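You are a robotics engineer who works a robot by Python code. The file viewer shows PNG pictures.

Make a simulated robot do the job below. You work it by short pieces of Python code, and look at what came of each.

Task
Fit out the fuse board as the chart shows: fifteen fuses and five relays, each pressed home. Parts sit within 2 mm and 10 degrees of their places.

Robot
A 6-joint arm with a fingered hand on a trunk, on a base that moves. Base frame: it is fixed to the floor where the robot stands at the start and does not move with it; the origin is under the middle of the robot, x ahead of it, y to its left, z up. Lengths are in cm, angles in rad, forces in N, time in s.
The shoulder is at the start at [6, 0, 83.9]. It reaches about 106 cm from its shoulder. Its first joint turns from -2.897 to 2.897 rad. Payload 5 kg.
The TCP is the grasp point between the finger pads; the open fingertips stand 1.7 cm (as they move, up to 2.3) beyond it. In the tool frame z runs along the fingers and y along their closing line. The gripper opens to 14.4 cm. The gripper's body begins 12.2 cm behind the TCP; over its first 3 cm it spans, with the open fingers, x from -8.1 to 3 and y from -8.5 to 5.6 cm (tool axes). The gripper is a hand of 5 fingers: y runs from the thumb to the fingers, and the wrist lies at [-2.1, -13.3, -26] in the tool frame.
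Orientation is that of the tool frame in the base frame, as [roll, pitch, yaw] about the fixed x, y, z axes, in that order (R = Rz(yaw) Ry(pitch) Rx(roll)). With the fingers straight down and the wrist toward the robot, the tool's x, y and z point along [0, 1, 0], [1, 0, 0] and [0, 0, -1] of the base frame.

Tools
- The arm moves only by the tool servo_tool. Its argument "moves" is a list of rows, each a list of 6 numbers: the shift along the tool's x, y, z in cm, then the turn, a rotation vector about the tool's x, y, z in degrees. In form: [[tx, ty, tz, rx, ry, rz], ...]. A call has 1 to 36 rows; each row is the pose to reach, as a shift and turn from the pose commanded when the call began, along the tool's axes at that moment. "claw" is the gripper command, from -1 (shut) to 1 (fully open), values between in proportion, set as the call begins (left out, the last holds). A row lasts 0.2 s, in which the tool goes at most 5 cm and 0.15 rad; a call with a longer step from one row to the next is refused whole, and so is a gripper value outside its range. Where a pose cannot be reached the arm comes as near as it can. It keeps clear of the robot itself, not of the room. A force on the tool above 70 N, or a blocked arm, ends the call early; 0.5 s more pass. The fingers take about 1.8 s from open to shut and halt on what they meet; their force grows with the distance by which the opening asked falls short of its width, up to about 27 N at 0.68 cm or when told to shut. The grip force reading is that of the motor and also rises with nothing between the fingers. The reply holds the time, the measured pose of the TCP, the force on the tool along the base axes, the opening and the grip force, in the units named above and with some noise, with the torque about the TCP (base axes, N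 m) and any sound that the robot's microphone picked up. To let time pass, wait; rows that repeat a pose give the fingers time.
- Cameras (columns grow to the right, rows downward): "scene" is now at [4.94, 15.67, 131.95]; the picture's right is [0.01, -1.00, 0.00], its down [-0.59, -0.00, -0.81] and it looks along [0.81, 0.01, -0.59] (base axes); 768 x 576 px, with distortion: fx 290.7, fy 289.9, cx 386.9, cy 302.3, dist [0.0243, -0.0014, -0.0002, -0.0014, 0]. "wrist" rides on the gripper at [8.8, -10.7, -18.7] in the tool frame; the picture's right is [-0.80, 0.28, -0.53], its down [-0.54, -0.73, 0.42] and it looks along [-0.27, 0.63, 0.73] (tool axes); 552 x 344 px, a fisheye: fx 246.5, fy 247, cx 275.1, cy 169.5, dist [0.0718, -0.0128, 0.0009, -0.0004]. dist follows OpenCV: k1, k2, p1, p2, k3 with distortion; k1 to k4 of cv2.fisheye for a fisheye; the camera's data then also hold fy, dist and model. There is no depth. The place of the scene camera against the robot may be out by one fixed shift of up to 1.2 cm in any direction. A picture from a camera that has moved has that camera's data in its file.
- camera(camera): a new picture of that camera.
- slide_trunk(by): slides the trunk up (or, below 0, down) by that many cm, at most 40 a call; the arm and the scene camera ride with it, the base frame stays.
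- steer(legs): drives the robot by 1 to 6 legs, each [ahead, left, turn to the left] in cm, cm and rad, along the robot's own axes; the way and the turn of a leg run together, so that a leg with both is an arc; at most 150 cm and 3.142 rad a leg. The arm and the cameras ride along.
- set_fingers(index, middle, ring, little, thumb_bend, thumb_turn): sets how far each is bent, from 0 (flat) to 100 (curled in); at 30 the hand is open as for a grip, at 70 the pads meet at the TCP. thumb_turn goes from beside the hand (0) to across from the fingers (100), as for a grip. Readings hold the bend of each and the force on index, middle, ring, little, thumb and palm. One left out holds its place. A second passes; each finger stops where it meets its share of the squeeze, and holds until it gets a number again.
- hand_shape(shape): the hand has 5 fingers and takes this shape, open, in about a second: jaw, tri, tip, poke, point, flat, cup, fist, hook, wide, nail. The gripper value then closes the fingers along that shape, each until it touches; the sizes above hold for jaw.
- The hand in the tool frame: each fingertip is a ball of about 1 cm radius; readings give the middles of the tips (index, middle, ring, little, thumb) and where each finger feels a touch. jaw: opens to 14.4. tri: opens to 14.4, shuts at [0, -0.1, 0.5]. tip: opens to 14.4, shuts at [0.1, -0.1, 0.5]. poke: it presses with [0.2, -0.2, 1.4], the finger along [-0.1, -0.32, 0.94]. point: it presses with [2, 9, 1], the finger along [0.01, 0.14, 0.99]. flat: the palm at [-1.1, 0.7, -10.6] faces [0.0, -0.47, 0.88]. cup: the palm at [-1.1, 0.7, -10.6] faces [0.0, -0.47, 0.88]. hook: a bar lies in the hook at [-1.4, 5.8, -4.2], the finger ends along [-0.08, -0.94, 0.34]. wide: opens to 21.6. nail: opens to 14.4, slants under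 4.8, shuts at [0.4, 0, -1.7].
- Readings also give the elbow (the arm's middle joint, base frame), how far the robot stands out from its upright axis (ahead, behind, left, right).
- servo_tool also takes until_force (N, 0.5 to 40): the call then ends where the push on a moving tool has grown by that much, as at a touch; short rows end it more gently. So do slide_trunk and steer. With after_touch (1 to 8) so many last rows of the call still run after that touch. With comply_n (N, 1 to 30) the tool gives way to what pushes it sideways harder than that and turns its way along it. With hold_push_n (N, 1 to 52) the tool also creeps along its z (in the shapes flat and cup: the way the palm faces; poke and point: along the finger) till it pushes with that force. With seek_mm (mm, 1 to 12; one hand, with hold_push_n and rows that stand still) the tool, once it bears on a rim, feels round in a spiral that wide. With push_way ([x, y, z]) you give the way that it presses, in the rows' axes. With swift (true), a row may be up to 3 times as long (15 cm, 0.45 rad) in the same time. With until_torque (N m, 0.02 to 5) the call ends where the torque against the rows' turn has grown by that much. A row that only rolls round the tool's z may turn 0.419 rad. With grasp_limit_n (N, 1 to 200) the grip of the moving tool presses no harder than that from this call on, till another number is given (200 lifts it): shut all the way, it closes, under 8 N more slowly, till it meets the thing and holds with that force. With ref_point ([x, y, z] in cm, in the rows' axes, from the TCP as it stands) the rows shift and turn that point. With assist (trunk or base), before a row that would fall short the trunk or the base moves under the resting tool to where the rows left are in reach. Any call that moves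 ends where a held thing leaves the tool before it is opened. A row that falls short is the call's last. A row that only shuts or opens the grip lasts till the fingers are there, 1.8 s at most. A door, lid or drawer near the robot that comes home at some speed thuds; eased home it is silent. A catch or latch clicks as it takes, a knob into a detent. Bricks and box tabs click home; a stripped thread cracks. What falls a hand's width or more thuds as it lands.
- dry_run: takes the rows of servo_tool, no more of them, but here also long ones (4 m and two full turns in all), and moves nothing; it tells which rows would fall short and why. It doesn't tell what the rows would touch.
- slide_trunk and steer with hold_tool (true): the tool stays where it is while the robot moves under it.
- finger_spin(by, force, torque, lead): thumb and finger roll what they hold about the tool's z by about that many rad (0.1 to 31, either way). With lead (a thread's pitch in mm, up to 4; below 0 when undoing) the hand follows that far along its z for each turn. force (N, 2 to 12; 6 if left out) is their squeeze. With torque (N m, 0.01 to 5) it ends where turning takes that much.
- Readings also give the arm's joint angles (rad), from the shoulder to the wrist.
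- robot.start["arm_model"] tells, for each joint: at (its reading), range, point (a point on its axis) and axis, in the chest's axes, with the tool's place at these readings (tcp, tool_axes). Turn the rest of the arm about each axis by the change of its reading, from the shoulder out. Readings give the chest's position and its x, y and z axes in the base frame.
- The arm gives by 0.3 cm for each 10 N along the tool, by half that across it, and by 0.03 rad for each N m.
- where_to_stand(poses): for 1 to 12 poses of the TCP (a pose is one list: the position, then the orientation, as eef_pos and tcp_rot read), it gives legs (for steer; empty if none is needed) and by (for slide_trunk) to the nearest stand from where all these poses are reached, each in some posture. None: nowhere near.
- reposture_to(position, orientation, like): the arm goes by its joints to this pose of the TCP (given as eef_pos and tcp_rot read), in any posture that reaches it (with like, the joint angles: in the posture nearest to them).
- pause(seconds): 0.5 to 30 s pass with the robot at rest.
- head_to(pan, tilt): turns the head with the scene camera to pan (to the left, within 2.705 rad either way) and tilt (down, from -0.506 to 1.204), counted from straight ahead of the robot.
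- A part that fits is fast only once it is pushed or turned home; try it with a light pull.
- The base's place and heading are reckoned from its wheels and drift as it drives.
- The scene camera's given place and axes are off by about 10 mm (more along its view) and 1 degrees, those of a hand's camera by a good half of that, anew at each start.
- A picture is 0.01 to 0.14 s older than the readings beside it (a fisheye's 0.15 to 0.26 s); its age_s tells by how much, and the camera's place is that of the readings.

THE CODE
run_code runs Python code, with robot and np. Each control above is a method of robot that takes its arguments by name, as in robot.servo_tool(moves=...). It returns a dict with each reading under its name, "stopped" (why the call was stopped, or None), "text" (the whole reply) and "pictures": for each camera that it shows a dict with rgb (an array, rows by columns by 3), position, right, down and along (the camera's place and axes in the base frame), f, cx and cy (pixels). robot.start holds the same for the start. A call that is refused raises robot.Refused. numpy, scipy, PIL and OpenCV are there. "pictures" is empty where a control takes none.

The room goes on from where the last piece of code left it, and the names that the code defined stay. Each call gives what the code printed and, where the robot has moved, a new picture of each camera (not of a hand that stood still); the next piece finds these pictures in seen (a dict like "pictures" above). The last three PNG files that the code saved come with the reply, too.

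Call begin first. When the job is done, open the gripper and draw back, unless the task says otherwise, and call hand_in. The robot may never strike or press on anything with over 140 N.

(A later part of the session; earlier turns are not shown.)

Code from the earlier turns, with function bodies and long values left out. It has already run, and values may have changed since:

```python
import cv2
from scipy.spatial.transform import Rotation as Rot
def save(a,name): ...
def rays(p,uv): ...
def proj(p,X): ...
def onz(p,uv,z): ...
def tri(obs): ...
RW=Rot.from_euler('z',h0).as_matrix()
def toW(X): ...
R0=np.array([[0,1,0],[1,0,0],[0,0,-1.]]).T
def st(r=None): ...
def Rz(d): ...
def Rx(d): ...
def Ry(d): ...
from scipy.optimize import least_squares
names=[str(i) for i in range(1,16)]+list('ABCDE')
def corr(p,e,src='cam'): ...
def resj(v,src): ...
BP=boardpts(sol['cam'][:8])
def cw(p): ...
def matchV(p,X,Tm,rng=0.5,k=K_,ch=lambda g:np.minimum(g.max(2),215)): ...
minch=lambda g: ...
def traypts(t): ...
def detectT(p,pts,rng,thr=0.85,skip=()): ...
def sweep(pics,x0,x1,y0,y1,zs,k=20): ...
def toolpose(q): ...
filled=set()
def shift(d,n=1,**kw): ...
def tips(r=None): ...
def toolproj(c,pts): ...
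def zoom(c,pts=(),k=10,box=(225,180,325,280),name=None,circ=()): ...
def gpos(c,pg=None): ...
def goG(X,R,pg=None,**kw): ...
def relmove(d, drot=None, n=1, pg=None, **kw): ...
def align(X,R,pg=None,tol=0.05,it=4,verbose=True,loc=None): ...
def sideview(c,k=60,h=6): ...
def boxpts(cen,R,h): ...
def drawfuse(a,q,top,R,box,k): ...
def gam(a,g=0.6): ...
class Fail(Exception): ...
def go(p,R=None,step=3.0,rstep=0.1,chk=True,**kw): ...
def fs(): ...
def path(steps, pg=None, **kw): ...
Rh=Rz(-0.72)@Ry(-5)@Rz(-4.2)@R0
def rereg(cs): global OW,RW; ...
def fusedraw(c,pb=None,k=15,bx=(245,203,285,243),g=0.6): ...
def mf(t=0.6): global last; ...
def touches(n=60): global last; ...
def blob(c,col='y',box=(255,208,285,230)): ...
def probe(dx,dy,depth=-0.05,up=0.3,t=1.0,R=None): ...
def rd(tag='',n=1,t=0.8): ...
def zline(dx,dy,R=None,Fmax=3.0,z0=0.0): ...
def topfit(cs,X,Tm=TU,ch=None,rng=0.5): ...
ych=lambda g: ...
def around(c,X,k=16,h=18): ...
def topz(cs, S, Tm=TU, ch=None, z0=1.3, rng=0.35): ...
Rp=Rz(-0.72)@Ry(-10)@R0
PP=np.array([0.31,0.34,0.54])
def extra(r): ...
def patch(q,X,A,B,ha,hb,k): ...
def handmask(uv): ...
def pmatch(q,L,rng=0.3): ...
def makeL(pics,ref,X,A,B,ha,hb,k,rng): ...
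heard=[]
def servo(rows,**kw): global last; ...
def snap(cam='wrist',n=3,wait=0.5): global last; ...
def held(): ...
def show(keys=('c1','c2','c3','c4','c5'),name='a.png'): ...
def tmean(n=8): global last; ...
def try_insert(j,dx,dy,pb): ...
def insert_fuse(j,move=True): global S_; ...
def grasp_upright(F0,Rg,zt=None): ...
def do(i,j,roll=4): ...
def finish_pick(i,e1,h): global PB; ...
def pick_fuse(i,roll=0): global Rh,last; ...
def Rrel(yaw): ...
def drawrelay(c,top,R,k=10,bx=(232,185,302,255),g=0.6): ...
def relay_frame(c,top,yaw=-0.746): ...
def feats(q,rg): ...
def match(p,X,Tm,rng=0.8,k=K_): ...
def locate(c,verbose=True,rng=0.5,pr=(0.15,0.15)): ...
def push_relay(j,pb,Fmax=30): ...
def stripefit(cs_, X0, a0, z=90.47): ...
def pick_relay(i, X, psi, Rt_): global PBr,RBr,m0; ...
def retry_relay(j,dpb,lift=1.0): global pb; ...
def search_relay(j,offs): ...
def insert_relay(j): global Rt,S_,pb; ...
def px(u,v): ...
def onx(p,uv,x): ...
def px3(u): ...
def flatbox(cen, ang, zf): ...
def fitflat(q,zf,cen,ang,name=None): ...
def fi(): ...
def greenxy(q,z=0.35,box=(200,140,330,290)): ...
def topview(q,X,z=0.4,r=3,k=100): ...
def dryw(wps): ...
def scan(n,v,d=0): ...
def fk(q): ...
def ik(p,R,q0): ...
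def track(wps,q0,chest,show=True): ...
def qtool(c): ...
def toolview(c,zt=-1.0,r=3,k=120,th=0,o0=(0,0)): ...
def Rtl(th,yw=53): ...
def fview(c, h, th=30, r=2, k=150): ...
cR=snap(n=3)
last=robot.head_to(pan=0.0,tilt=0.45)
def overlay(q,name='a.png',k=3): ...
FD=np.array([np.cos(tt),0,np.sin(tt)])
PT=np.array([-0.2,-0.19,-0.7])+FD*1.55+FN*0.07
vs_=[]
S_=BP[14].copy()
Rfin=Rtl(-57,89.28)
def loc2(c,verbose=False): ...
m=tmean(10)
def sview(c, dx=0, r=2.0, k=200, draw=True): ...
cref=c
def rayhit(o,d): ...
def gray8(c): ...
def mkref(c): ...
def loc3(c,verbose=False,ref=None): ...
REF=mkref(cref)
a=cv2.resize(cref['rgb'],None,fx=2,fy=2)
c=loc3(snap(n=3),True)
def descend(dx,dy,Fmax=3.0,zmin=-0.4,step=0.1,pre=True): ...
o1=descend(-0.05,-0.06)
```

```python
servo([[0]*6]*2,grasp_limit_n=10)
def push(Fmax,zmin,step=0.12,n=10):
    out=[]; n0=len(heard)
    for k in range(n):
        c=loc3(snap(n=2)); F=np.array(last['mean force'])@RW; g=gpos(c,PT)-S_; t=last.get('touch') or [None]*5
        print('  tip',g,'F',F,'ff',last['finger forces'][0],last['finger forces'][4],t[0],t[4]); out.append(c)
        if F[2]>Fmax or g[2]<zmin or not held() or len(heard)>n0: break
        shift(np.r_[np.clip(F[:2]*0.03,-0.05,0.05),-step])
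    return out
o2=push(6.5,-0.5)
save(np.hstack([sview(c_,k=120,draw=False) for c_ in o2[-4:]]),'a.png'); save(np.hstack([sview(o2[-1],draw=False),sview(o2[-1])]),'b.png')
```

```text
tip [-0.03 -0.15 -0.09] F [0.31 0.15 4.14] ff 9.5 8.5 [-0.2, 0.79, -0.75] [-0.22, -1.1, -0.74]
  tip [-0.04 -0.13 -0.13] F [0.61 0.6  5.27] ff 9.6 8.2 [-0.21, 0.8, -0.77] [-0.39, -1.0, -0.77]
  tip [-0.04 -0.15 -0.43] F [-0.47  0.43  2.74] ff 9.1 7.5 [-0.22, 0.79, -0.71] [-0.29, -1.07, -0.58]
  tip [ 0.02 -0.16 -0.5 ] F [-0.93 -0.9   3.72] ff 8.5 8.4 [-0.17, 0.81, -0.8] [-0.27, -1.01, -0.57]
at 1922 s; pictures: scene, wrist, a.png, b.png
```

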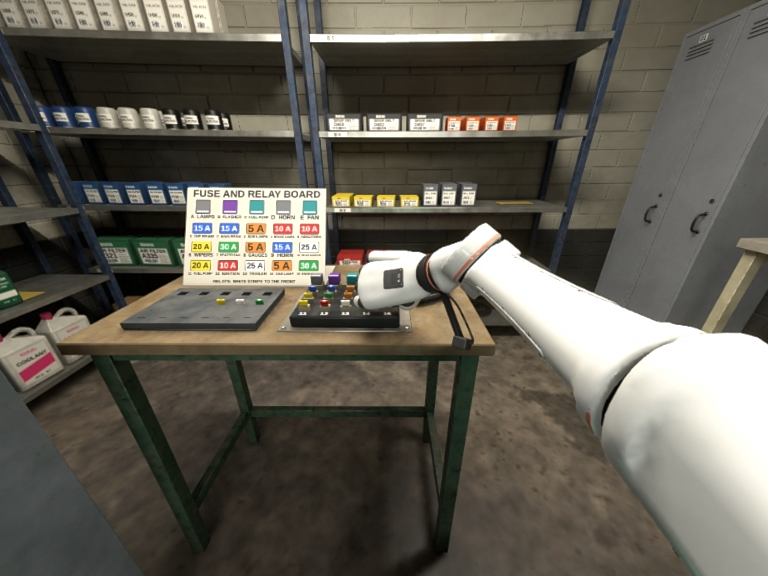

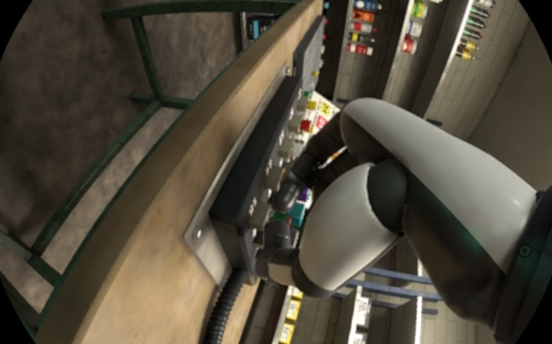

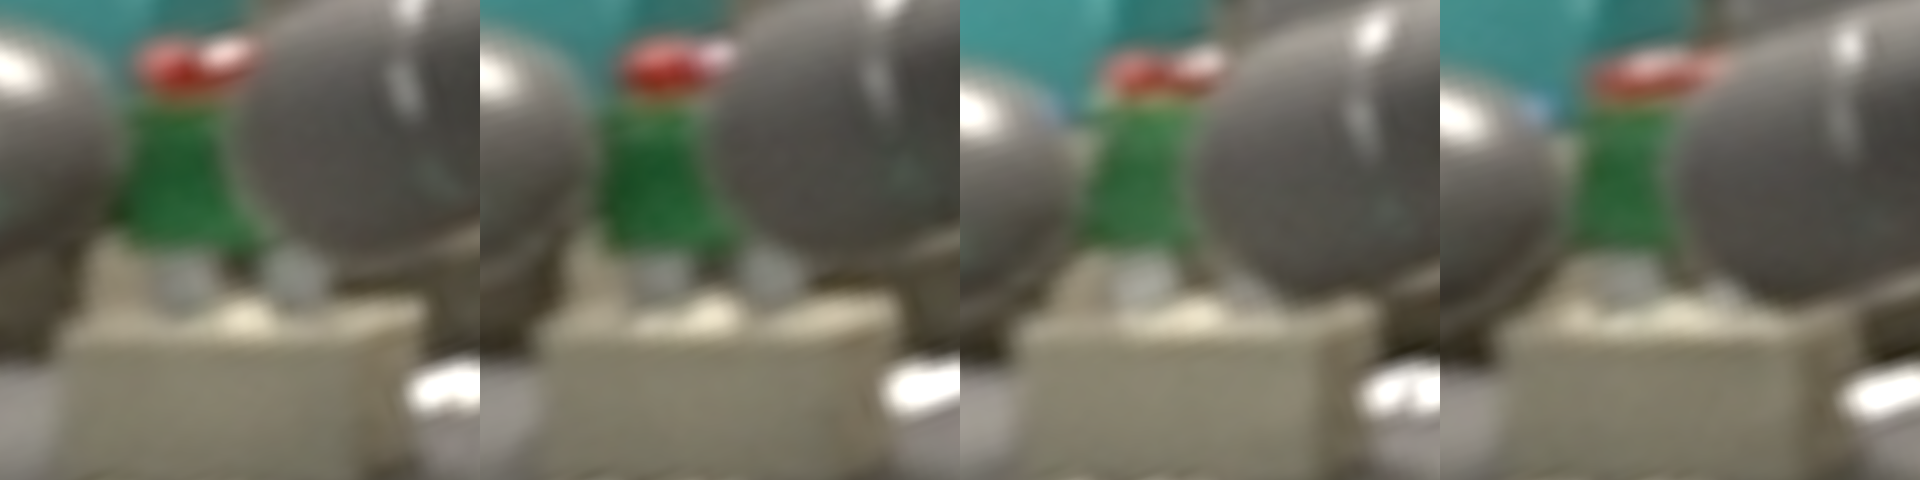

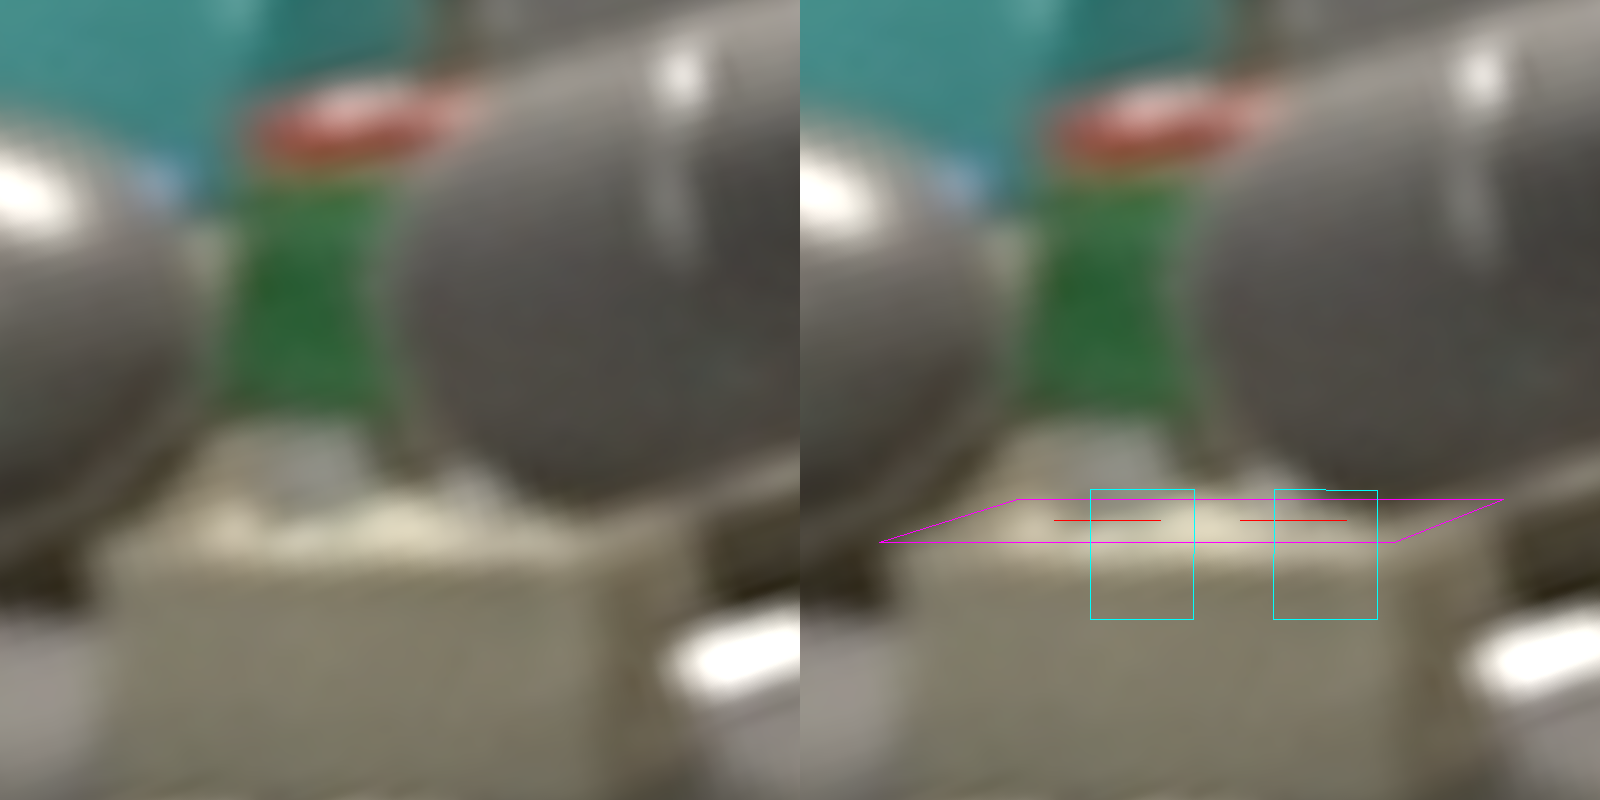

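```python
def look(tag=''):
    c=loc3(snap(n=3,wait=1.0)); F=np.array(last['mean force'])@RW; g=gpos(c,PT)-S_; t=last.get('touch') or [None]*5
    print(tag,'tip',g,'F',F,'ff',last['finger forces'][0],last['finger forces'][4],t[0],t[4]); c['F']=F; return c
o3=[]
shift([-0.03,-0.03,0.12]); o3.append(look('up'))
for k in range(4):
    if o3[-1]['F'][2]<-0.6: break
    shift([0,0,0.07]); o3.append(look('up'))
save(np.hstack([sview(c_,k=95,draw=False) for c_ in o3[-5:]]),'a.png')
```

```text
up tip [-0.05 -0.15 -0.49] F [ 0.8  -1.03  2.6 ] ff 7.7 8.2 [-0.15, 0.73, -0.66] [-0.32, -1.14, -0.6]
up tip [-0.02 -0.13 -0.47] F [-0.9  -1.87 -0.63] ff 7.9 9.0 [-0.16, 0.75, -0.78] [-0.3, -1.11, -0.59]
at 1925 s; pictures: scene, wrist, a.png
```

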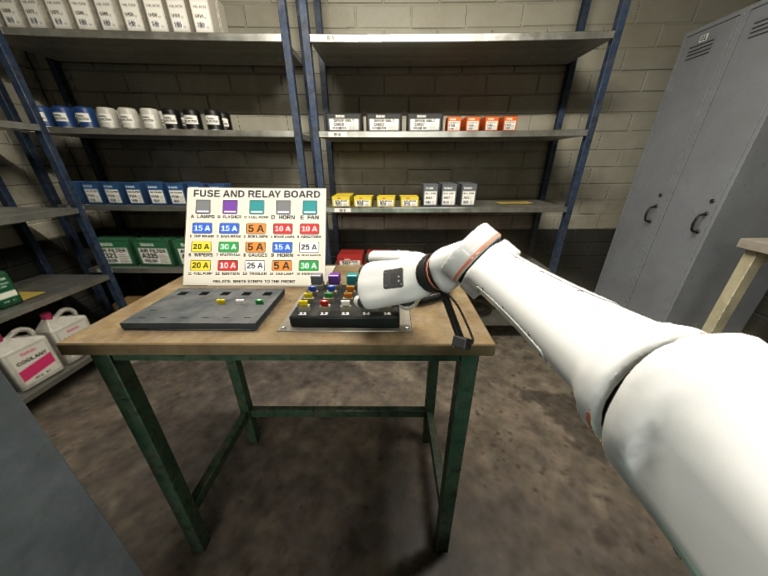

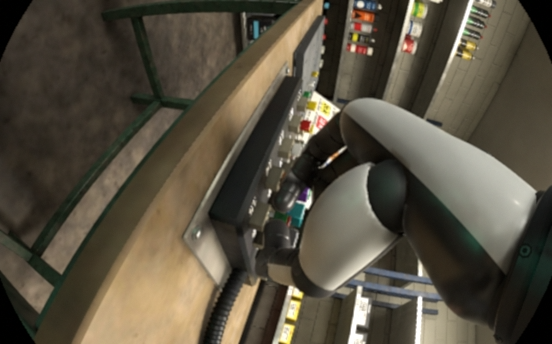

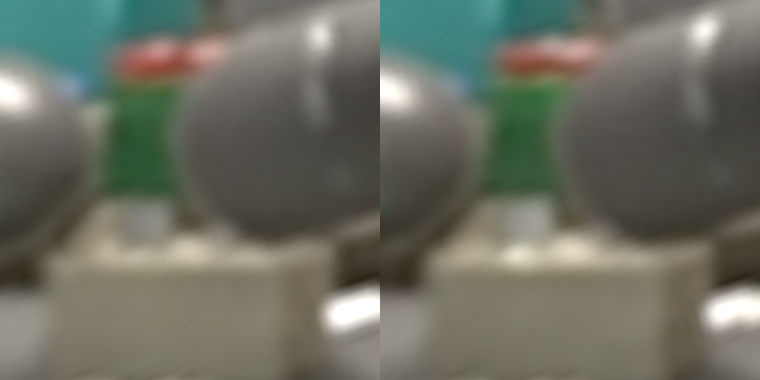

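```python
shift([-0.02,-0.04,-0.01]); o4=[look('neutral')]
servo([[0]*6]*3,claw=-0.76); o4.append(look('open')); print(last['finger_gap'])
shift([0,0,0.5],2); o4.append(look('raised'))
save(np.hstack([sview(c_,k=150,draw=False) for c_ in o4]),'a.png')
```

```text
neutral tip [-0.1  -0.15 -0.4 ] F [ 0.01  0.16 -0.25] ff 8.9 8.1 [-0.27, 0.71, -0.7] [-0.2, -1.09, -0.58]
open tip [-0.1  -0.13 -0.45] F [-0.95 -0.25  0.17] ff 0.8 0.0 [-0.04, 3.46, -1.14] None
1.75
raised tip [-0.16 -0.25  0.02] F [ 0.17  0.03 -0.27] ff 0.1 0.0 None None
at 1931 s; pictures: scene, wrist, a.png
```

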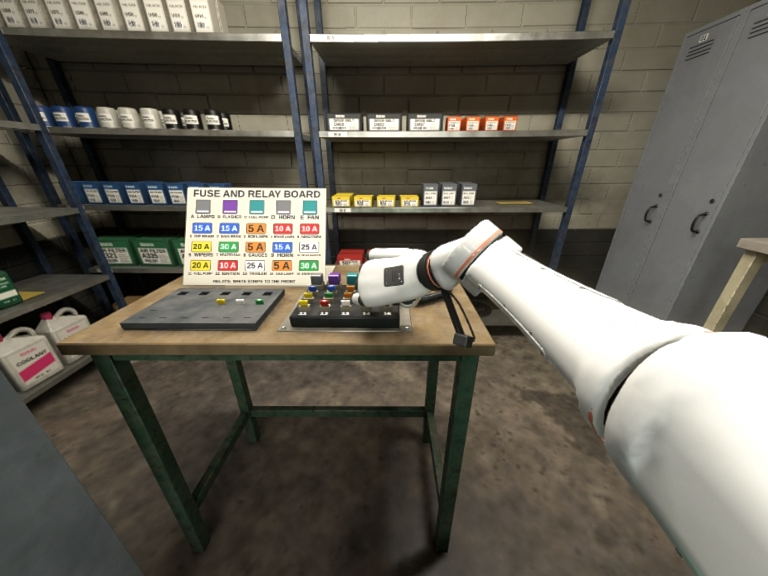

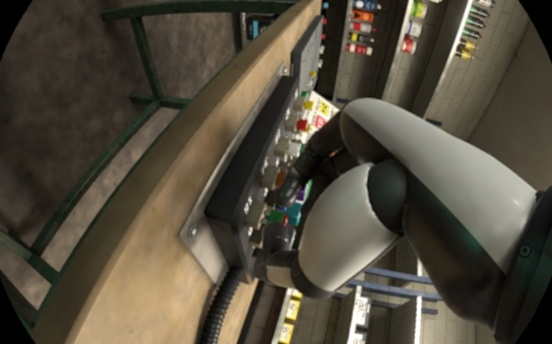

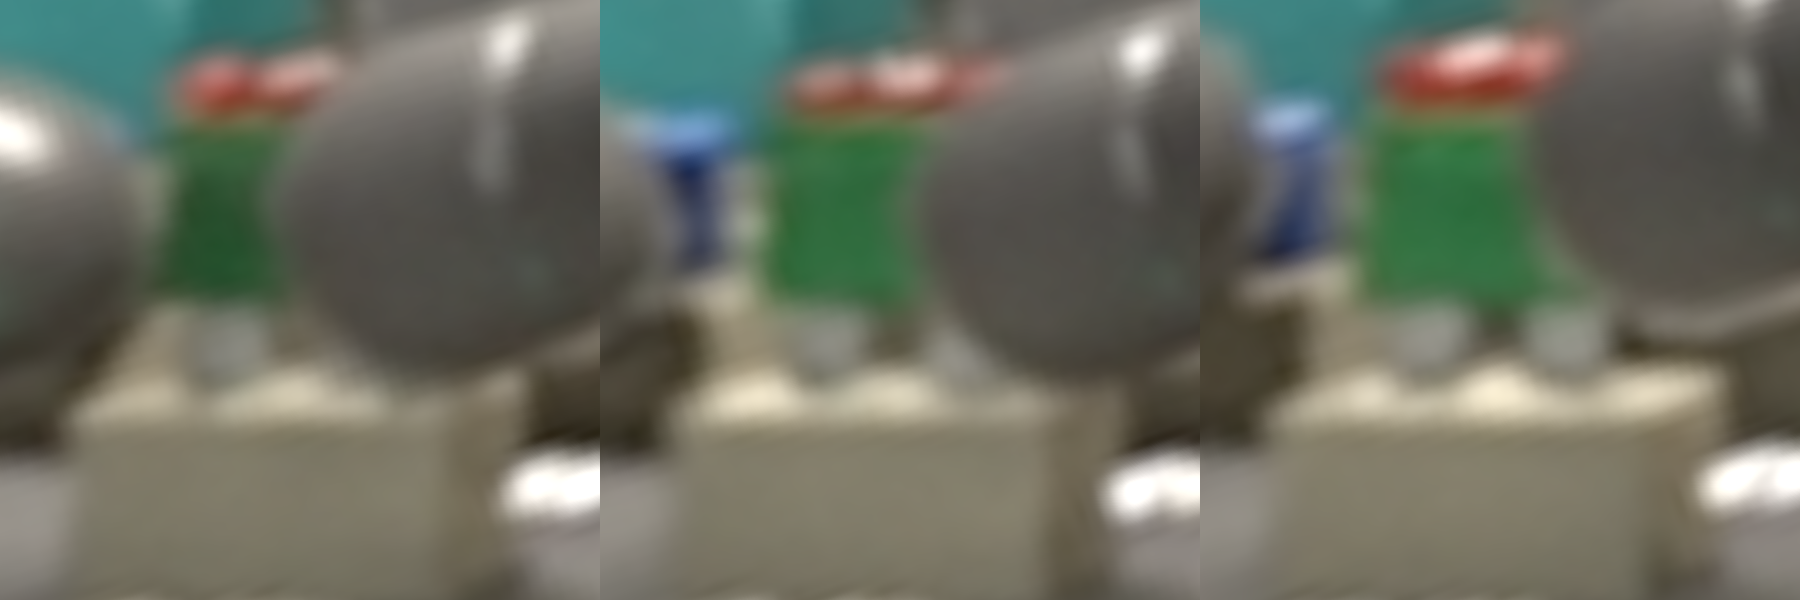

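```python
for k in range(4):
    c=loc3(snap(n=2)); e=S_+[-0.07,-0.14,-0.02]-gpos(c,PT)
    if np.abs(e[:2]).max()<0.04 and abs(e[2])<0.06: break
    shift(e*(1 if k==0 else 0.8))
servo([[0]*6]*2,claw=-1,grasp_limit_n=5); o5=[look('closed')]
assert held()
F=o5[-1]['F']; shift(np.r_[np.clip(F[:2]*0.025,-0.05,0.05),0],grasp_limit_n=16); servo([[0]*6]*2); o5.append(look('firm'))
o5+=push(10,-0.42,step=0.13)
save(np.hstack([sview(c_,k=80,draw=False) for c_ in o5[:1]+o5[-5:]]),'a.png')
```

```text
closed tip [-0.01 -0.13 -0.03] F [ 0.03 -0.65  0.25] ff 4.2 4.8 [-0.25, 0.77, -0.74] [-0.26, -1.07, -0.74]
firm tip [-0.02 -0.11 -0.03] F [-0.47  0.06  0.24] ff 13.4 13.4 [-0.16, 0.78, -0.72] [-0.33, -0.95, -0.65]
  tip [-0.02 -0.11 -0.03] F [-0.36  0.23  0.31] ff 13.4 13.3 [-0.19, 0.81, -0.69] [-0.3, -1.0, -0.71]
  tip [-0.06 -0.14 -0.08] F [0.45 0.85 1.22] ff 13.3 13.9 [-0.26, 0.82, -0.71] [-0.22, -1.0, -0.63]
  tip [ 0.02 -0.12 -0.14] F [0.14 0.68 3.09] ff 13.8 13.4 [-0.23, 0.85, -0.69] [-0.24, -1.02, -0.7]
  tip [-0.06 -0.08 -0.21] F [ 0.98 -0.41  4.64] ff 13.2 14.1 [-0.2, 0.9, -0.68] [-0.29, -1.04, -0.63]
  tip [-0.03 -0.12 -0.26] F [ 0.62 -0.03  6.36] ff 14.1 14.4 [-0.18, 0.87, -0.7] [-0.46, -0.97, -0.69]
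  tip [-0.03 -0.15 -0.26] F [ 0.33 -1.3   6.99] ff 13.6 15.0 [-0.2, 0.87, -0.75] [-0.46, -0.92, -0.67]
  tip [ 0.05 -0.15 -0.52] F [-0.66 -0.89  4.76] ff 14.0 13.8 [-0.16, 0.84, -0.66] [-0.29, -0.98, -0.68]
at 1945 s; pictures: scene, wrist, a.png
```

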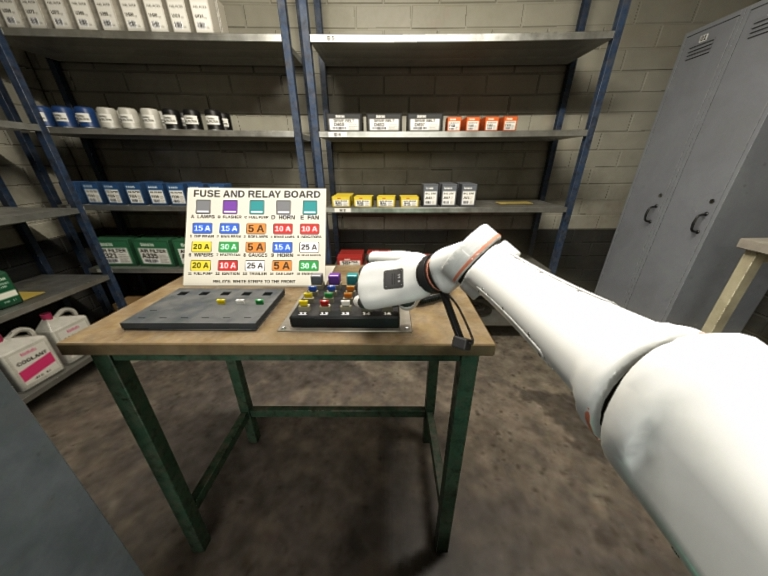

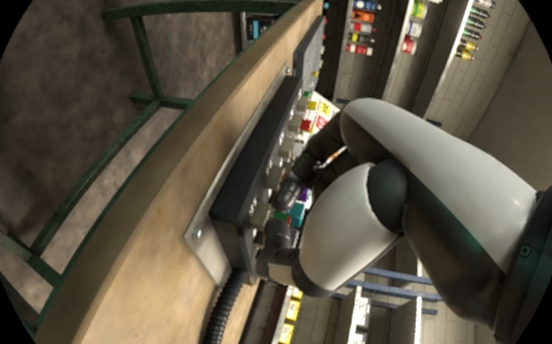

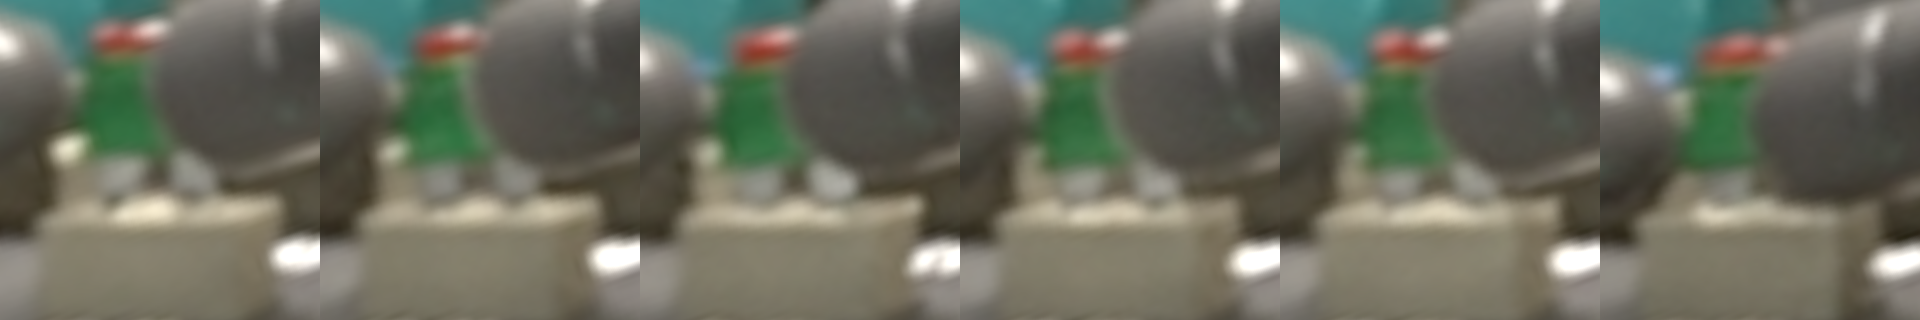

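```python
shift([-0.03,-0.02,0.2],grasp_limit_n=7); o6=[look('unload')]
F=o6[-1]['F']; shift(np.r_[np.clip(F*0.03,-0.06,0.06)]); o6.append(look('neutral'))
servo([[0]*6]*3,claw=-0.78); o6.append(look('open')); print(last['finger_gap'])
shift([0,0,0.6],2); o6.append(look('raised'))
shift([0,0,1.2],3); o6.append(look('raised'))
save(np.hstack([sview(c_,k=95,draw=False) for c_ in o6]),'a.png')
```

```text
unload tip [ 0.06 -0.13 -0.52] F [-0.47 -1.53  2.38] ff 6.7 7.1 [-0.13, 0.8, -0.66] [0.01, -1.13, -0.77]
neutral tip [ 0.04 -0.17 -0.52] F [-0.87 -0.11  2.25] ff 7.3 6.3 [-0.12, 0.83, -0.69] [-0.1, -1.11, -0.79]
open tip [ 0.03 -0.17 -0.52] F [-1.4   0.16  2.36] ff 0.9 2.8 [-0.17, 3.56, -1.17] [1.1, -1.37, -0.66]
1.65
raised tip [-0.01 -0.16  0.05] F [ 0.06  0.03 -0.09] ff 0.0 0.4 None None
raised tip [ 0.1  -0.19  1.26] F [-0.19 -0.16  0.02] ff 0.0 0.0 None None
at 1954 s; pictures: scene, wrist, a.png
```

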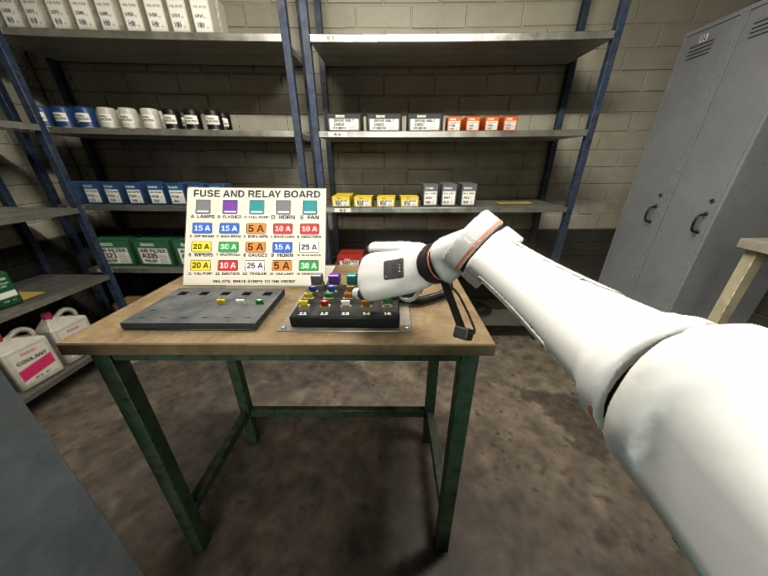

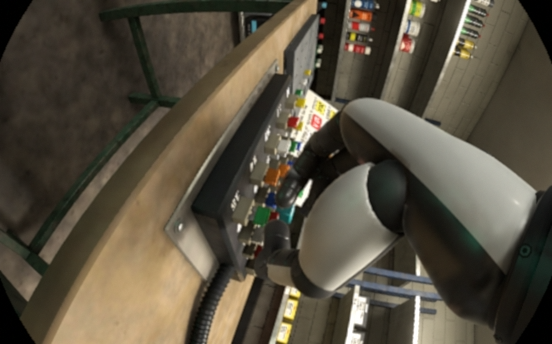

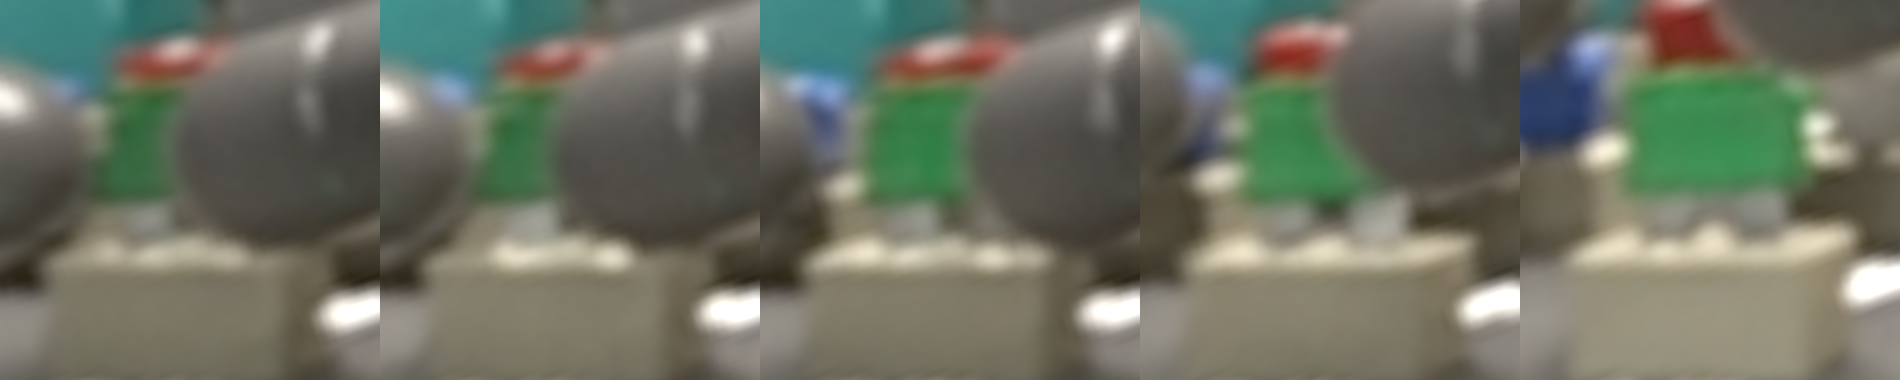

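```python
shift([0,0,3],3)
go(np.array([44,-19,100.]),Rtl(-25,85),step=2,rstep=0.07)
last=robot.slide_trunk(by=16); st()
go(np.array([42,-26,105.]),Rz(10)@R0,step=3,rstep=0.09); st()
last=robot.hand_shape(shape='poke')
b_=toW(np.r_[last['robot x, y, heading'][:2],0]); hd=last['robot x, y, heading'][2]-np.arctan2(RW[1,0],RW[0,0]); print(b_,hd)
last=robot.steer(legs=[[float(-7-b_[0]),float(-3-b_[1]),0]]); st()
last=robot.head_to(pan=-0.25,tilt=0.65)
go(np.array([54,-8,101.]),Rp); st()
c=locate(snap(n=2),rng=1.3,pr=(0.9,0.9)); overlay(c['q']); print(PP,Rp)
```

```text
t 1960.6 p [ 44.06 -19.11 115.92] rot [-20.3  -18.39  83.52] F [ 0.58  0.96 -0.3 ] gap 1.62 gf 0.2 q [-0.003, 0.084, 0.0, 1.086, 0.042, 1.799, -2.08] elbow [ -2.28 -32.12 120.72] chest [-15.46 -32.22  85.83] stop None
t 1964.1 p [ 41.9  -25.98 104.95] rot [ 0.12 -0.08 10.01] F [-0.29  0.65 -0.8 ] gap 1.62 gf 0.2 q [-0.033, -0.154, 0.0, 1.587, -0.253, 1.257, -0.503] elbow [-11.12 -32.51 121.49] chest [-15.49 -32.23  85.83] stop None
[-15.25 -32.42   0.  ] 0.011343628137423067
t 1967.8 p [ 49.96   3.72 105.02] rot [-0.05 -0.04 10.47] F [ 0.7  -0.69  0.  ] gap 0.0 gf 0.1 q [-0.035, -0.154, 0.0, 1.585, -0.257, 1.258, -0.504] elbow [ -2.65  -2.6  121.51] chest [-7.13 -2.52 85.84] stop None
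t 1970.5 p [ 53.86  -8.15 100.99] rot [-0.04 -9.95 -0.42] F [ 0.38 -0.68  0.1 ] gap 0.0 gf 0.0 q [0.213, -0.192, 0.0, 1.785, -0.021, 0.874, -0.517] elbow [ -4.13  -1.91 121.44] chest [-7.12 -2.52 85.84] stop None
  vis [ 53.74  -7.74 100.98] [ 0.01 -9.78 -0.35] vis-read [-0.12  0.39 -0.02] n 48 res 0.39
[0.31 0.34 0.54] [[ 0.01  0.98  0.17]
 [ 1.   -0.01 -0.  ]
 [ 0.    0.17 -0.98]]
at 1971 s; pictures: scene, wrist, a.png
```

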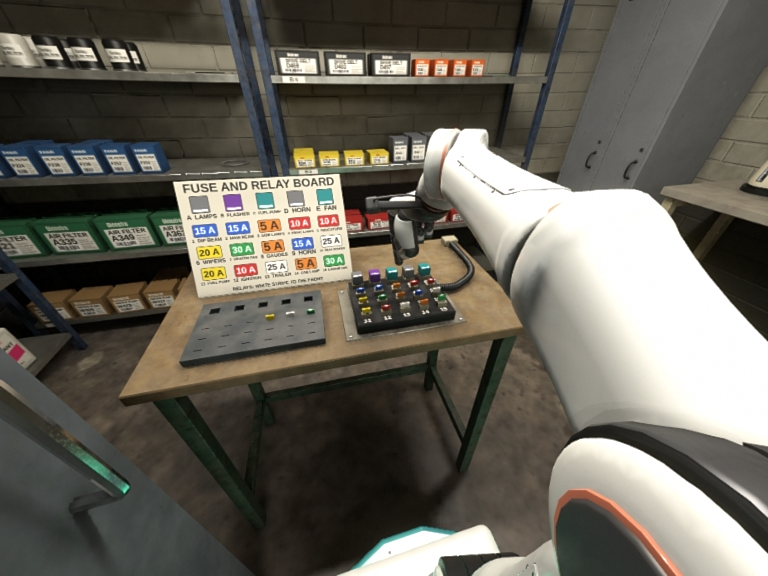

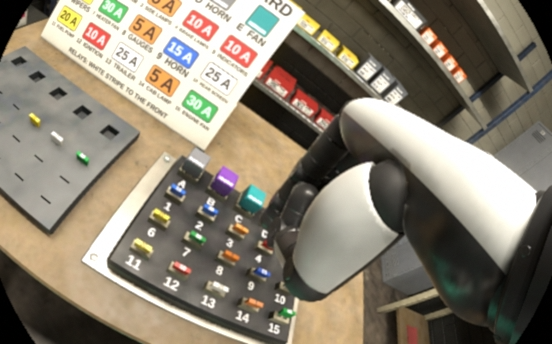

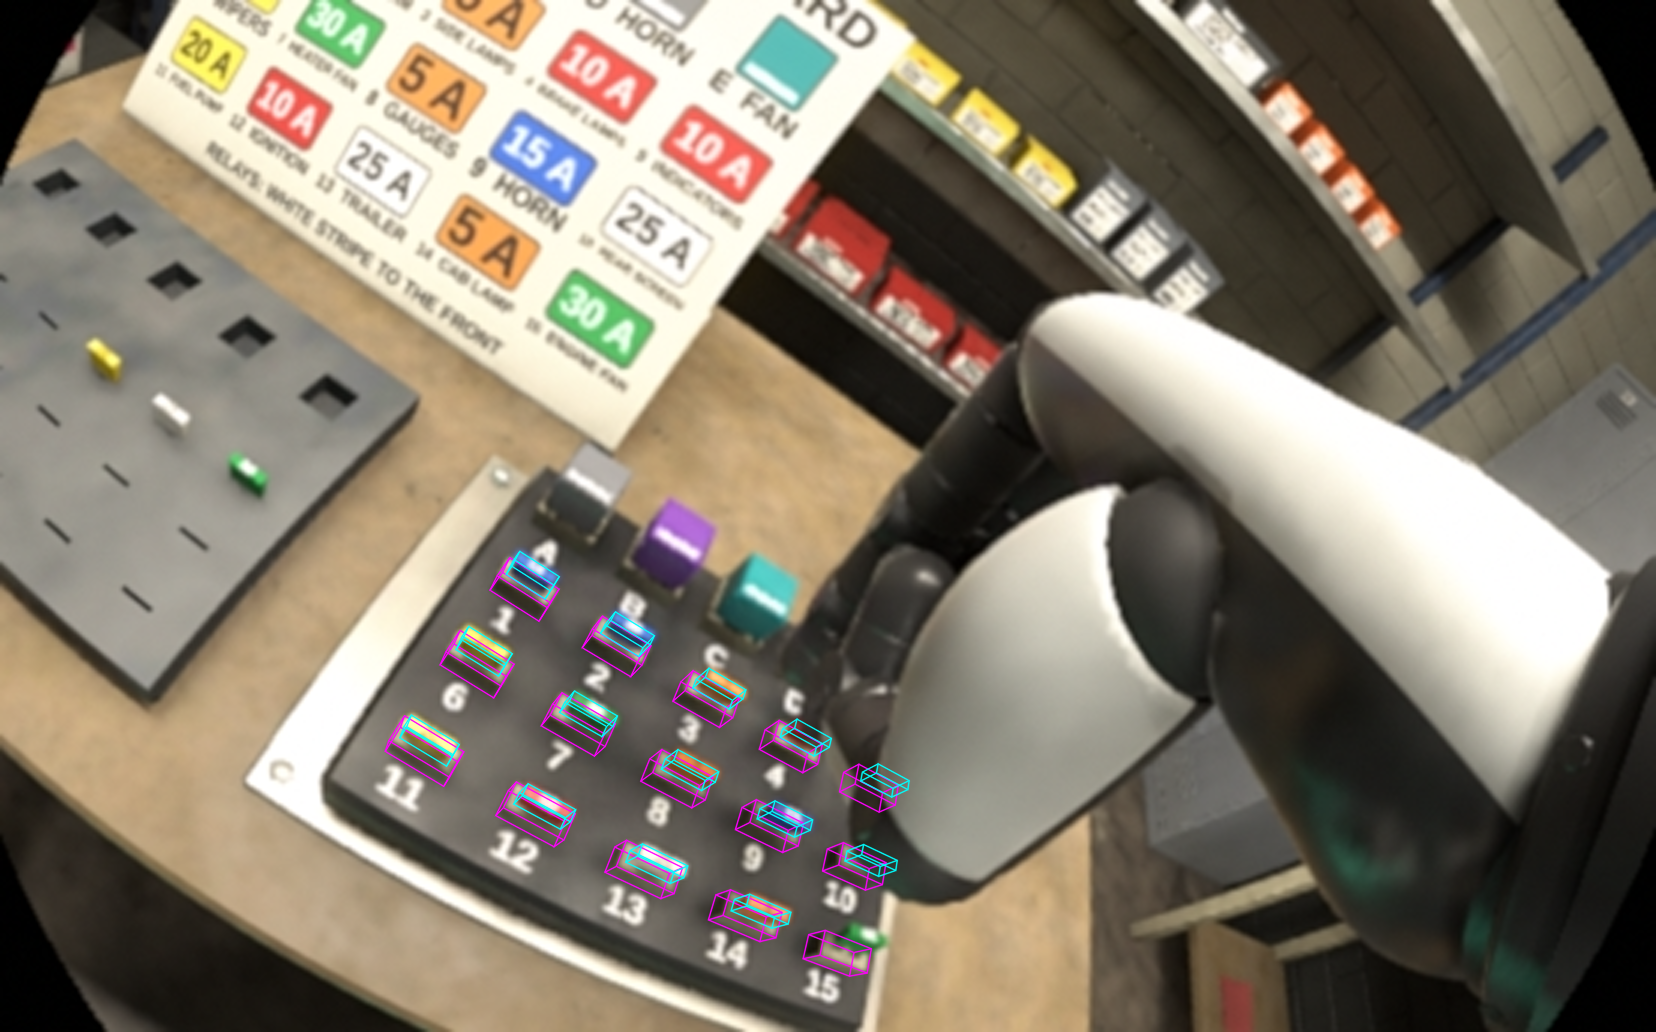

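```python
rereg([c]); filled.add(14)
vv=[]
for P_ in ([56,-14,99],[53,-21,98],[50,-22,97]):
    go(np.array(P_,float),Rp); vv.append(locate(snap(n=3)))
rereg(vv)
mx=lambda g:g.max(2)
for j,z0 in ((14,1.75),(13,1.3),(9,1.3),(8,1.3)):
    print(names[j],topz(vv,BP[j],ch=mx,z0=z0))
ims=[]
for v in vv:
    u=proj(v['q'],S_+[0,0,1])[0].round().astype(int); box=np.array([u[0]-18,u[1]-18,u[0]+18,u[1]+18]); a=gam(zoom(v,k=16,box=tuple(box)),0.8)
    ims.append(drawfuse(a,v['q'],S_+[0,0,1.75],Rz(-0.72),box,16))
save(np.hstack(ims),'a.png')
```

```text
rereg [0.02 0.21 0.  ] 0.1609325746011087
  vis [ 55.94 -13.86  98.84] [  0.01 -10.07  -1.24] vis-read [-0.15  0.16  0.01] n 33 res 0.39
  vis [ 52.87 -20.94  98.04] [ 0.36 -9.7  -0.65] vis-read [-0.13  0.18 -0.12] n 25 res 0.47
  vis [ 49.88 -21.76  96.92] [ 0.21 -9.94 -0.7 ] vis-read [-0.13  0.2  -0.12] n 17 res 0.54
rereg [-0.12 -0.01  0.  ] 0.0754108945654928
15 None
14 (array([-0.03,  0.03,  1.31]), np.float64(0.2))
10 (array([ 0.03, -0.07,  1.12]), np.float64(0.2))
9 (array([-0.12,  0.  ,  1.37]), np.float64(0.1))
at 1975 s; pictures: scene, wrist, a.png
```

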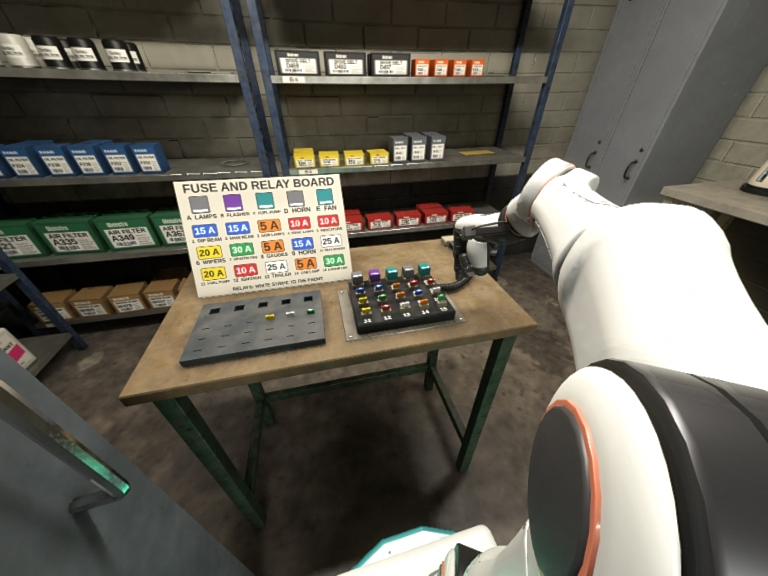

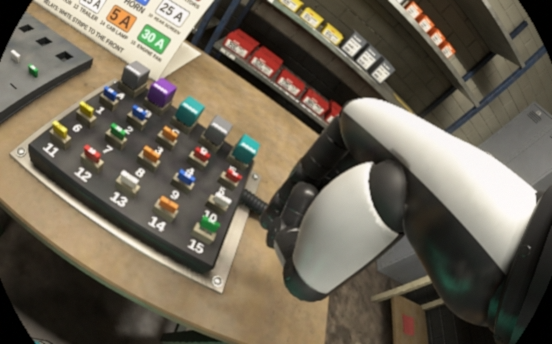

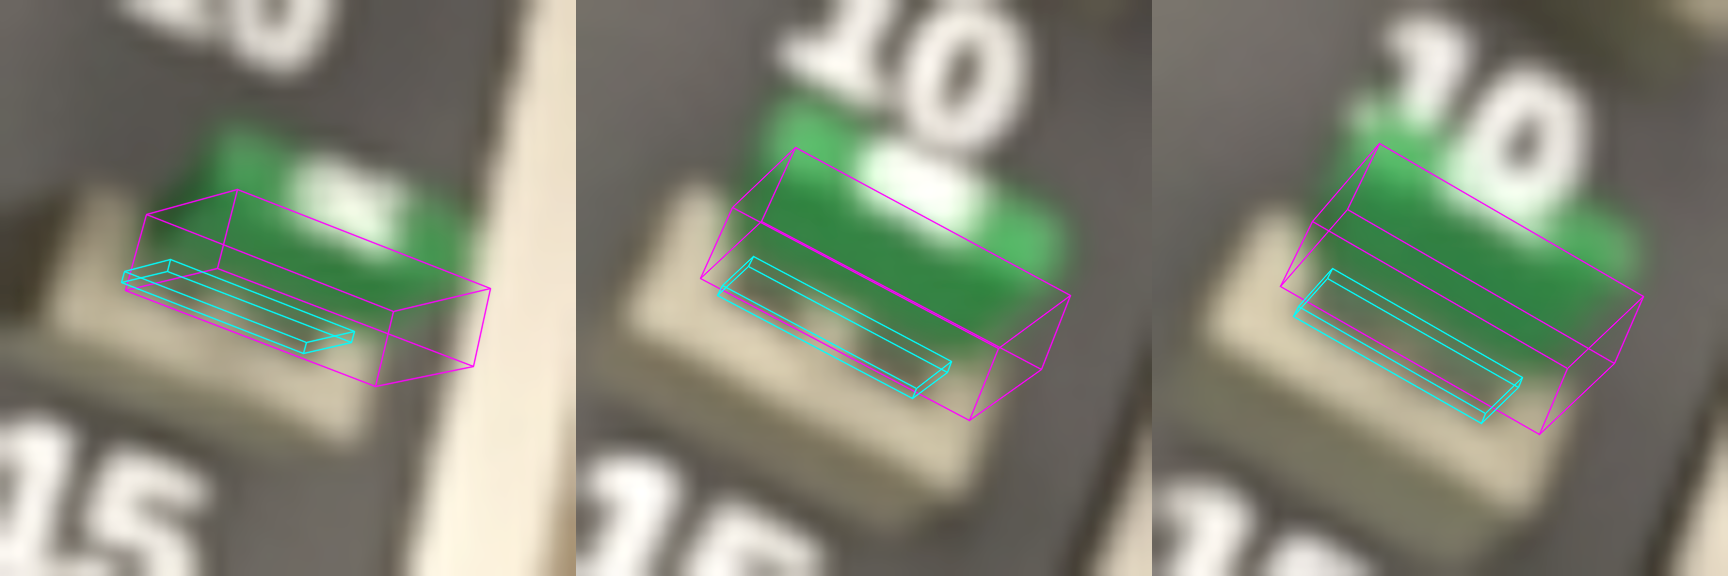

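```python
obs=[]
for v,pz in zip(vv,((350,205),(344,185),(346,180))):
    u=proj(v['q'],S_+[0,0,1])[0].round().astype(int); obs.append((v['q'],np.array(pz)/16-0.5+u-18))
Xt,rs=tri(obs); print(Xt-S_,rs)
print([ (onz(q_,[u_],S_[2]+1.72)[0]-S_) for q_,u_ in obs])
go(np.array([50,-18,100.]),R0); last=robot.hand_shape(shape='tip'); servo([[0]*6]*3,claw=-0.78); print(last['finger_gap'],last['fingertips'])
print(Rh,np.degrees(Rot.from_matrix(Rh@R0.T).as_rotvec()))
Rh=Rz(-0.72)@Ry(-5)@Rx(4)@Rz(-4.2)@R0
goG(S_+[0.3,0,4.5],Rh); c=align(S_+[0.3,0,3.6],Rh,tol=0.06)
save(gam(zoom(c,k=10,box=(235,185,305,265)),0.8),'a.png')
```

```text
[0.44 0.19 1.81] [array([0., 0.]), array([-0.1, -0.1]), array([0. , 0.1])]
[array([0.47, 0.15, 1.72]), array([0.47, 0.16, 1.72]), array([0.5 , 0.18, 1.72])]
1.46 [[0.05, 1.88, 0.54], [-1.17, -0.52, -6.8], [-3.46, -1.0, -7.99], [-5.21, -1.23, -8.85], [0.08, -1.93, 0.42]]
[[ 0.08  0.99  0.09]
 [ 0.99 -0.09  0.07]
 [ 0.08  0.08 -0.99]] [ 4.15 -4.88 -4.74]
   align err [ 0.04  0.03 -0.85] [-0.29  0.23  0.17] 19
   align err [ 0.04  0.05 -0.09] [ 0.17  0.07 -0.33] 14
at 1983 s; pictures: scene, wrist, a.png
```

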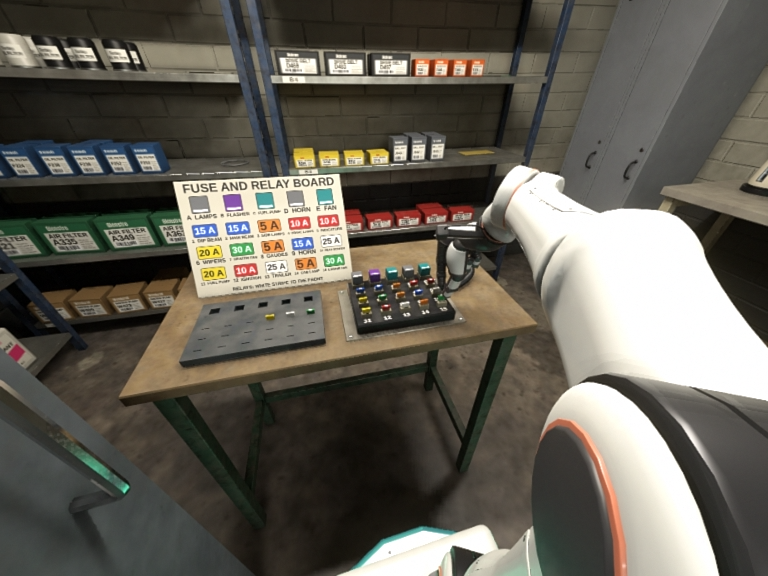

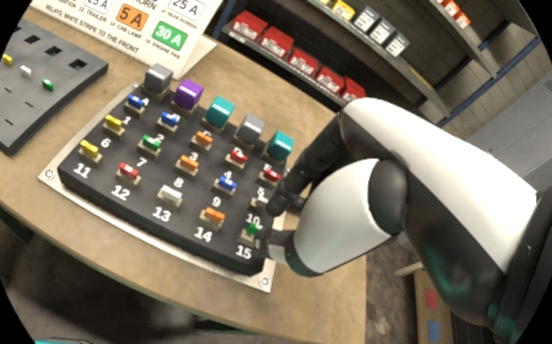

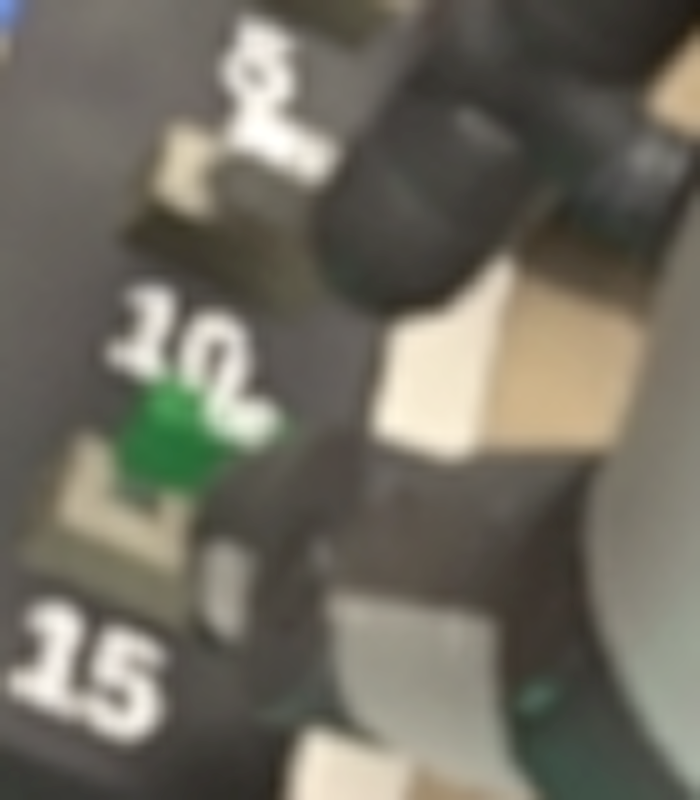

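```python
def look2(tag=''):
    c=locate(snap(n=2),False); F=np.array(last['mean force'])@RW; g=gpos(c)-S_; t=last.get('touch') or [None]*5
    print(tag,'G',g,'F',F,'ff',last['finger forces'][0],last['finger forces'][4],t[0],t[4],'n',c['n']); c['F']=F; c['g']=g; return c
r=shift([0.06,0.1,-1.5],5,until_force=2.5); print(r['stopped'])
c=align(S_+[0.37,0.12,2.0],Rh,tol=0.05,verbose=False)
r=shift([0,0,-0.55],3,until_force=2.5); print(r['stopped']); k1=look2('down')
e=np.array([0.37,0.12,1.42])-k1['g']
if np.abs(e).max()>0.06: shift(e); k1=look2('fix')
servo([[0]*6]*2,claw=-1,grasp_limit_n=4); k2=look2('closed')
save(np.hstack([gam(zoom(c_,k=12,box=(235,195,295,250)),0.8) for c_ in (k1,k2)]),'a.png')
```

```text
None
None
down G [0.38 0.01 1.41] F [ 0.11 -0.19 -0.01] ff 0.1 0.0 None None n 14
fix G [0.34 0.14 1.47] F [ 0.01 -0.07  0.01] ff 0.0 0.0 None None n 14
closed G [0.35 0.14 1.44] F [ 0.09  0.16 -0.18] ff 3.8 4.0 [0.19, 0.07, 0.41] [0.14, -0.45, 0.39] n 15
at 1992 s; pictures: scene, wrist, a.png
```

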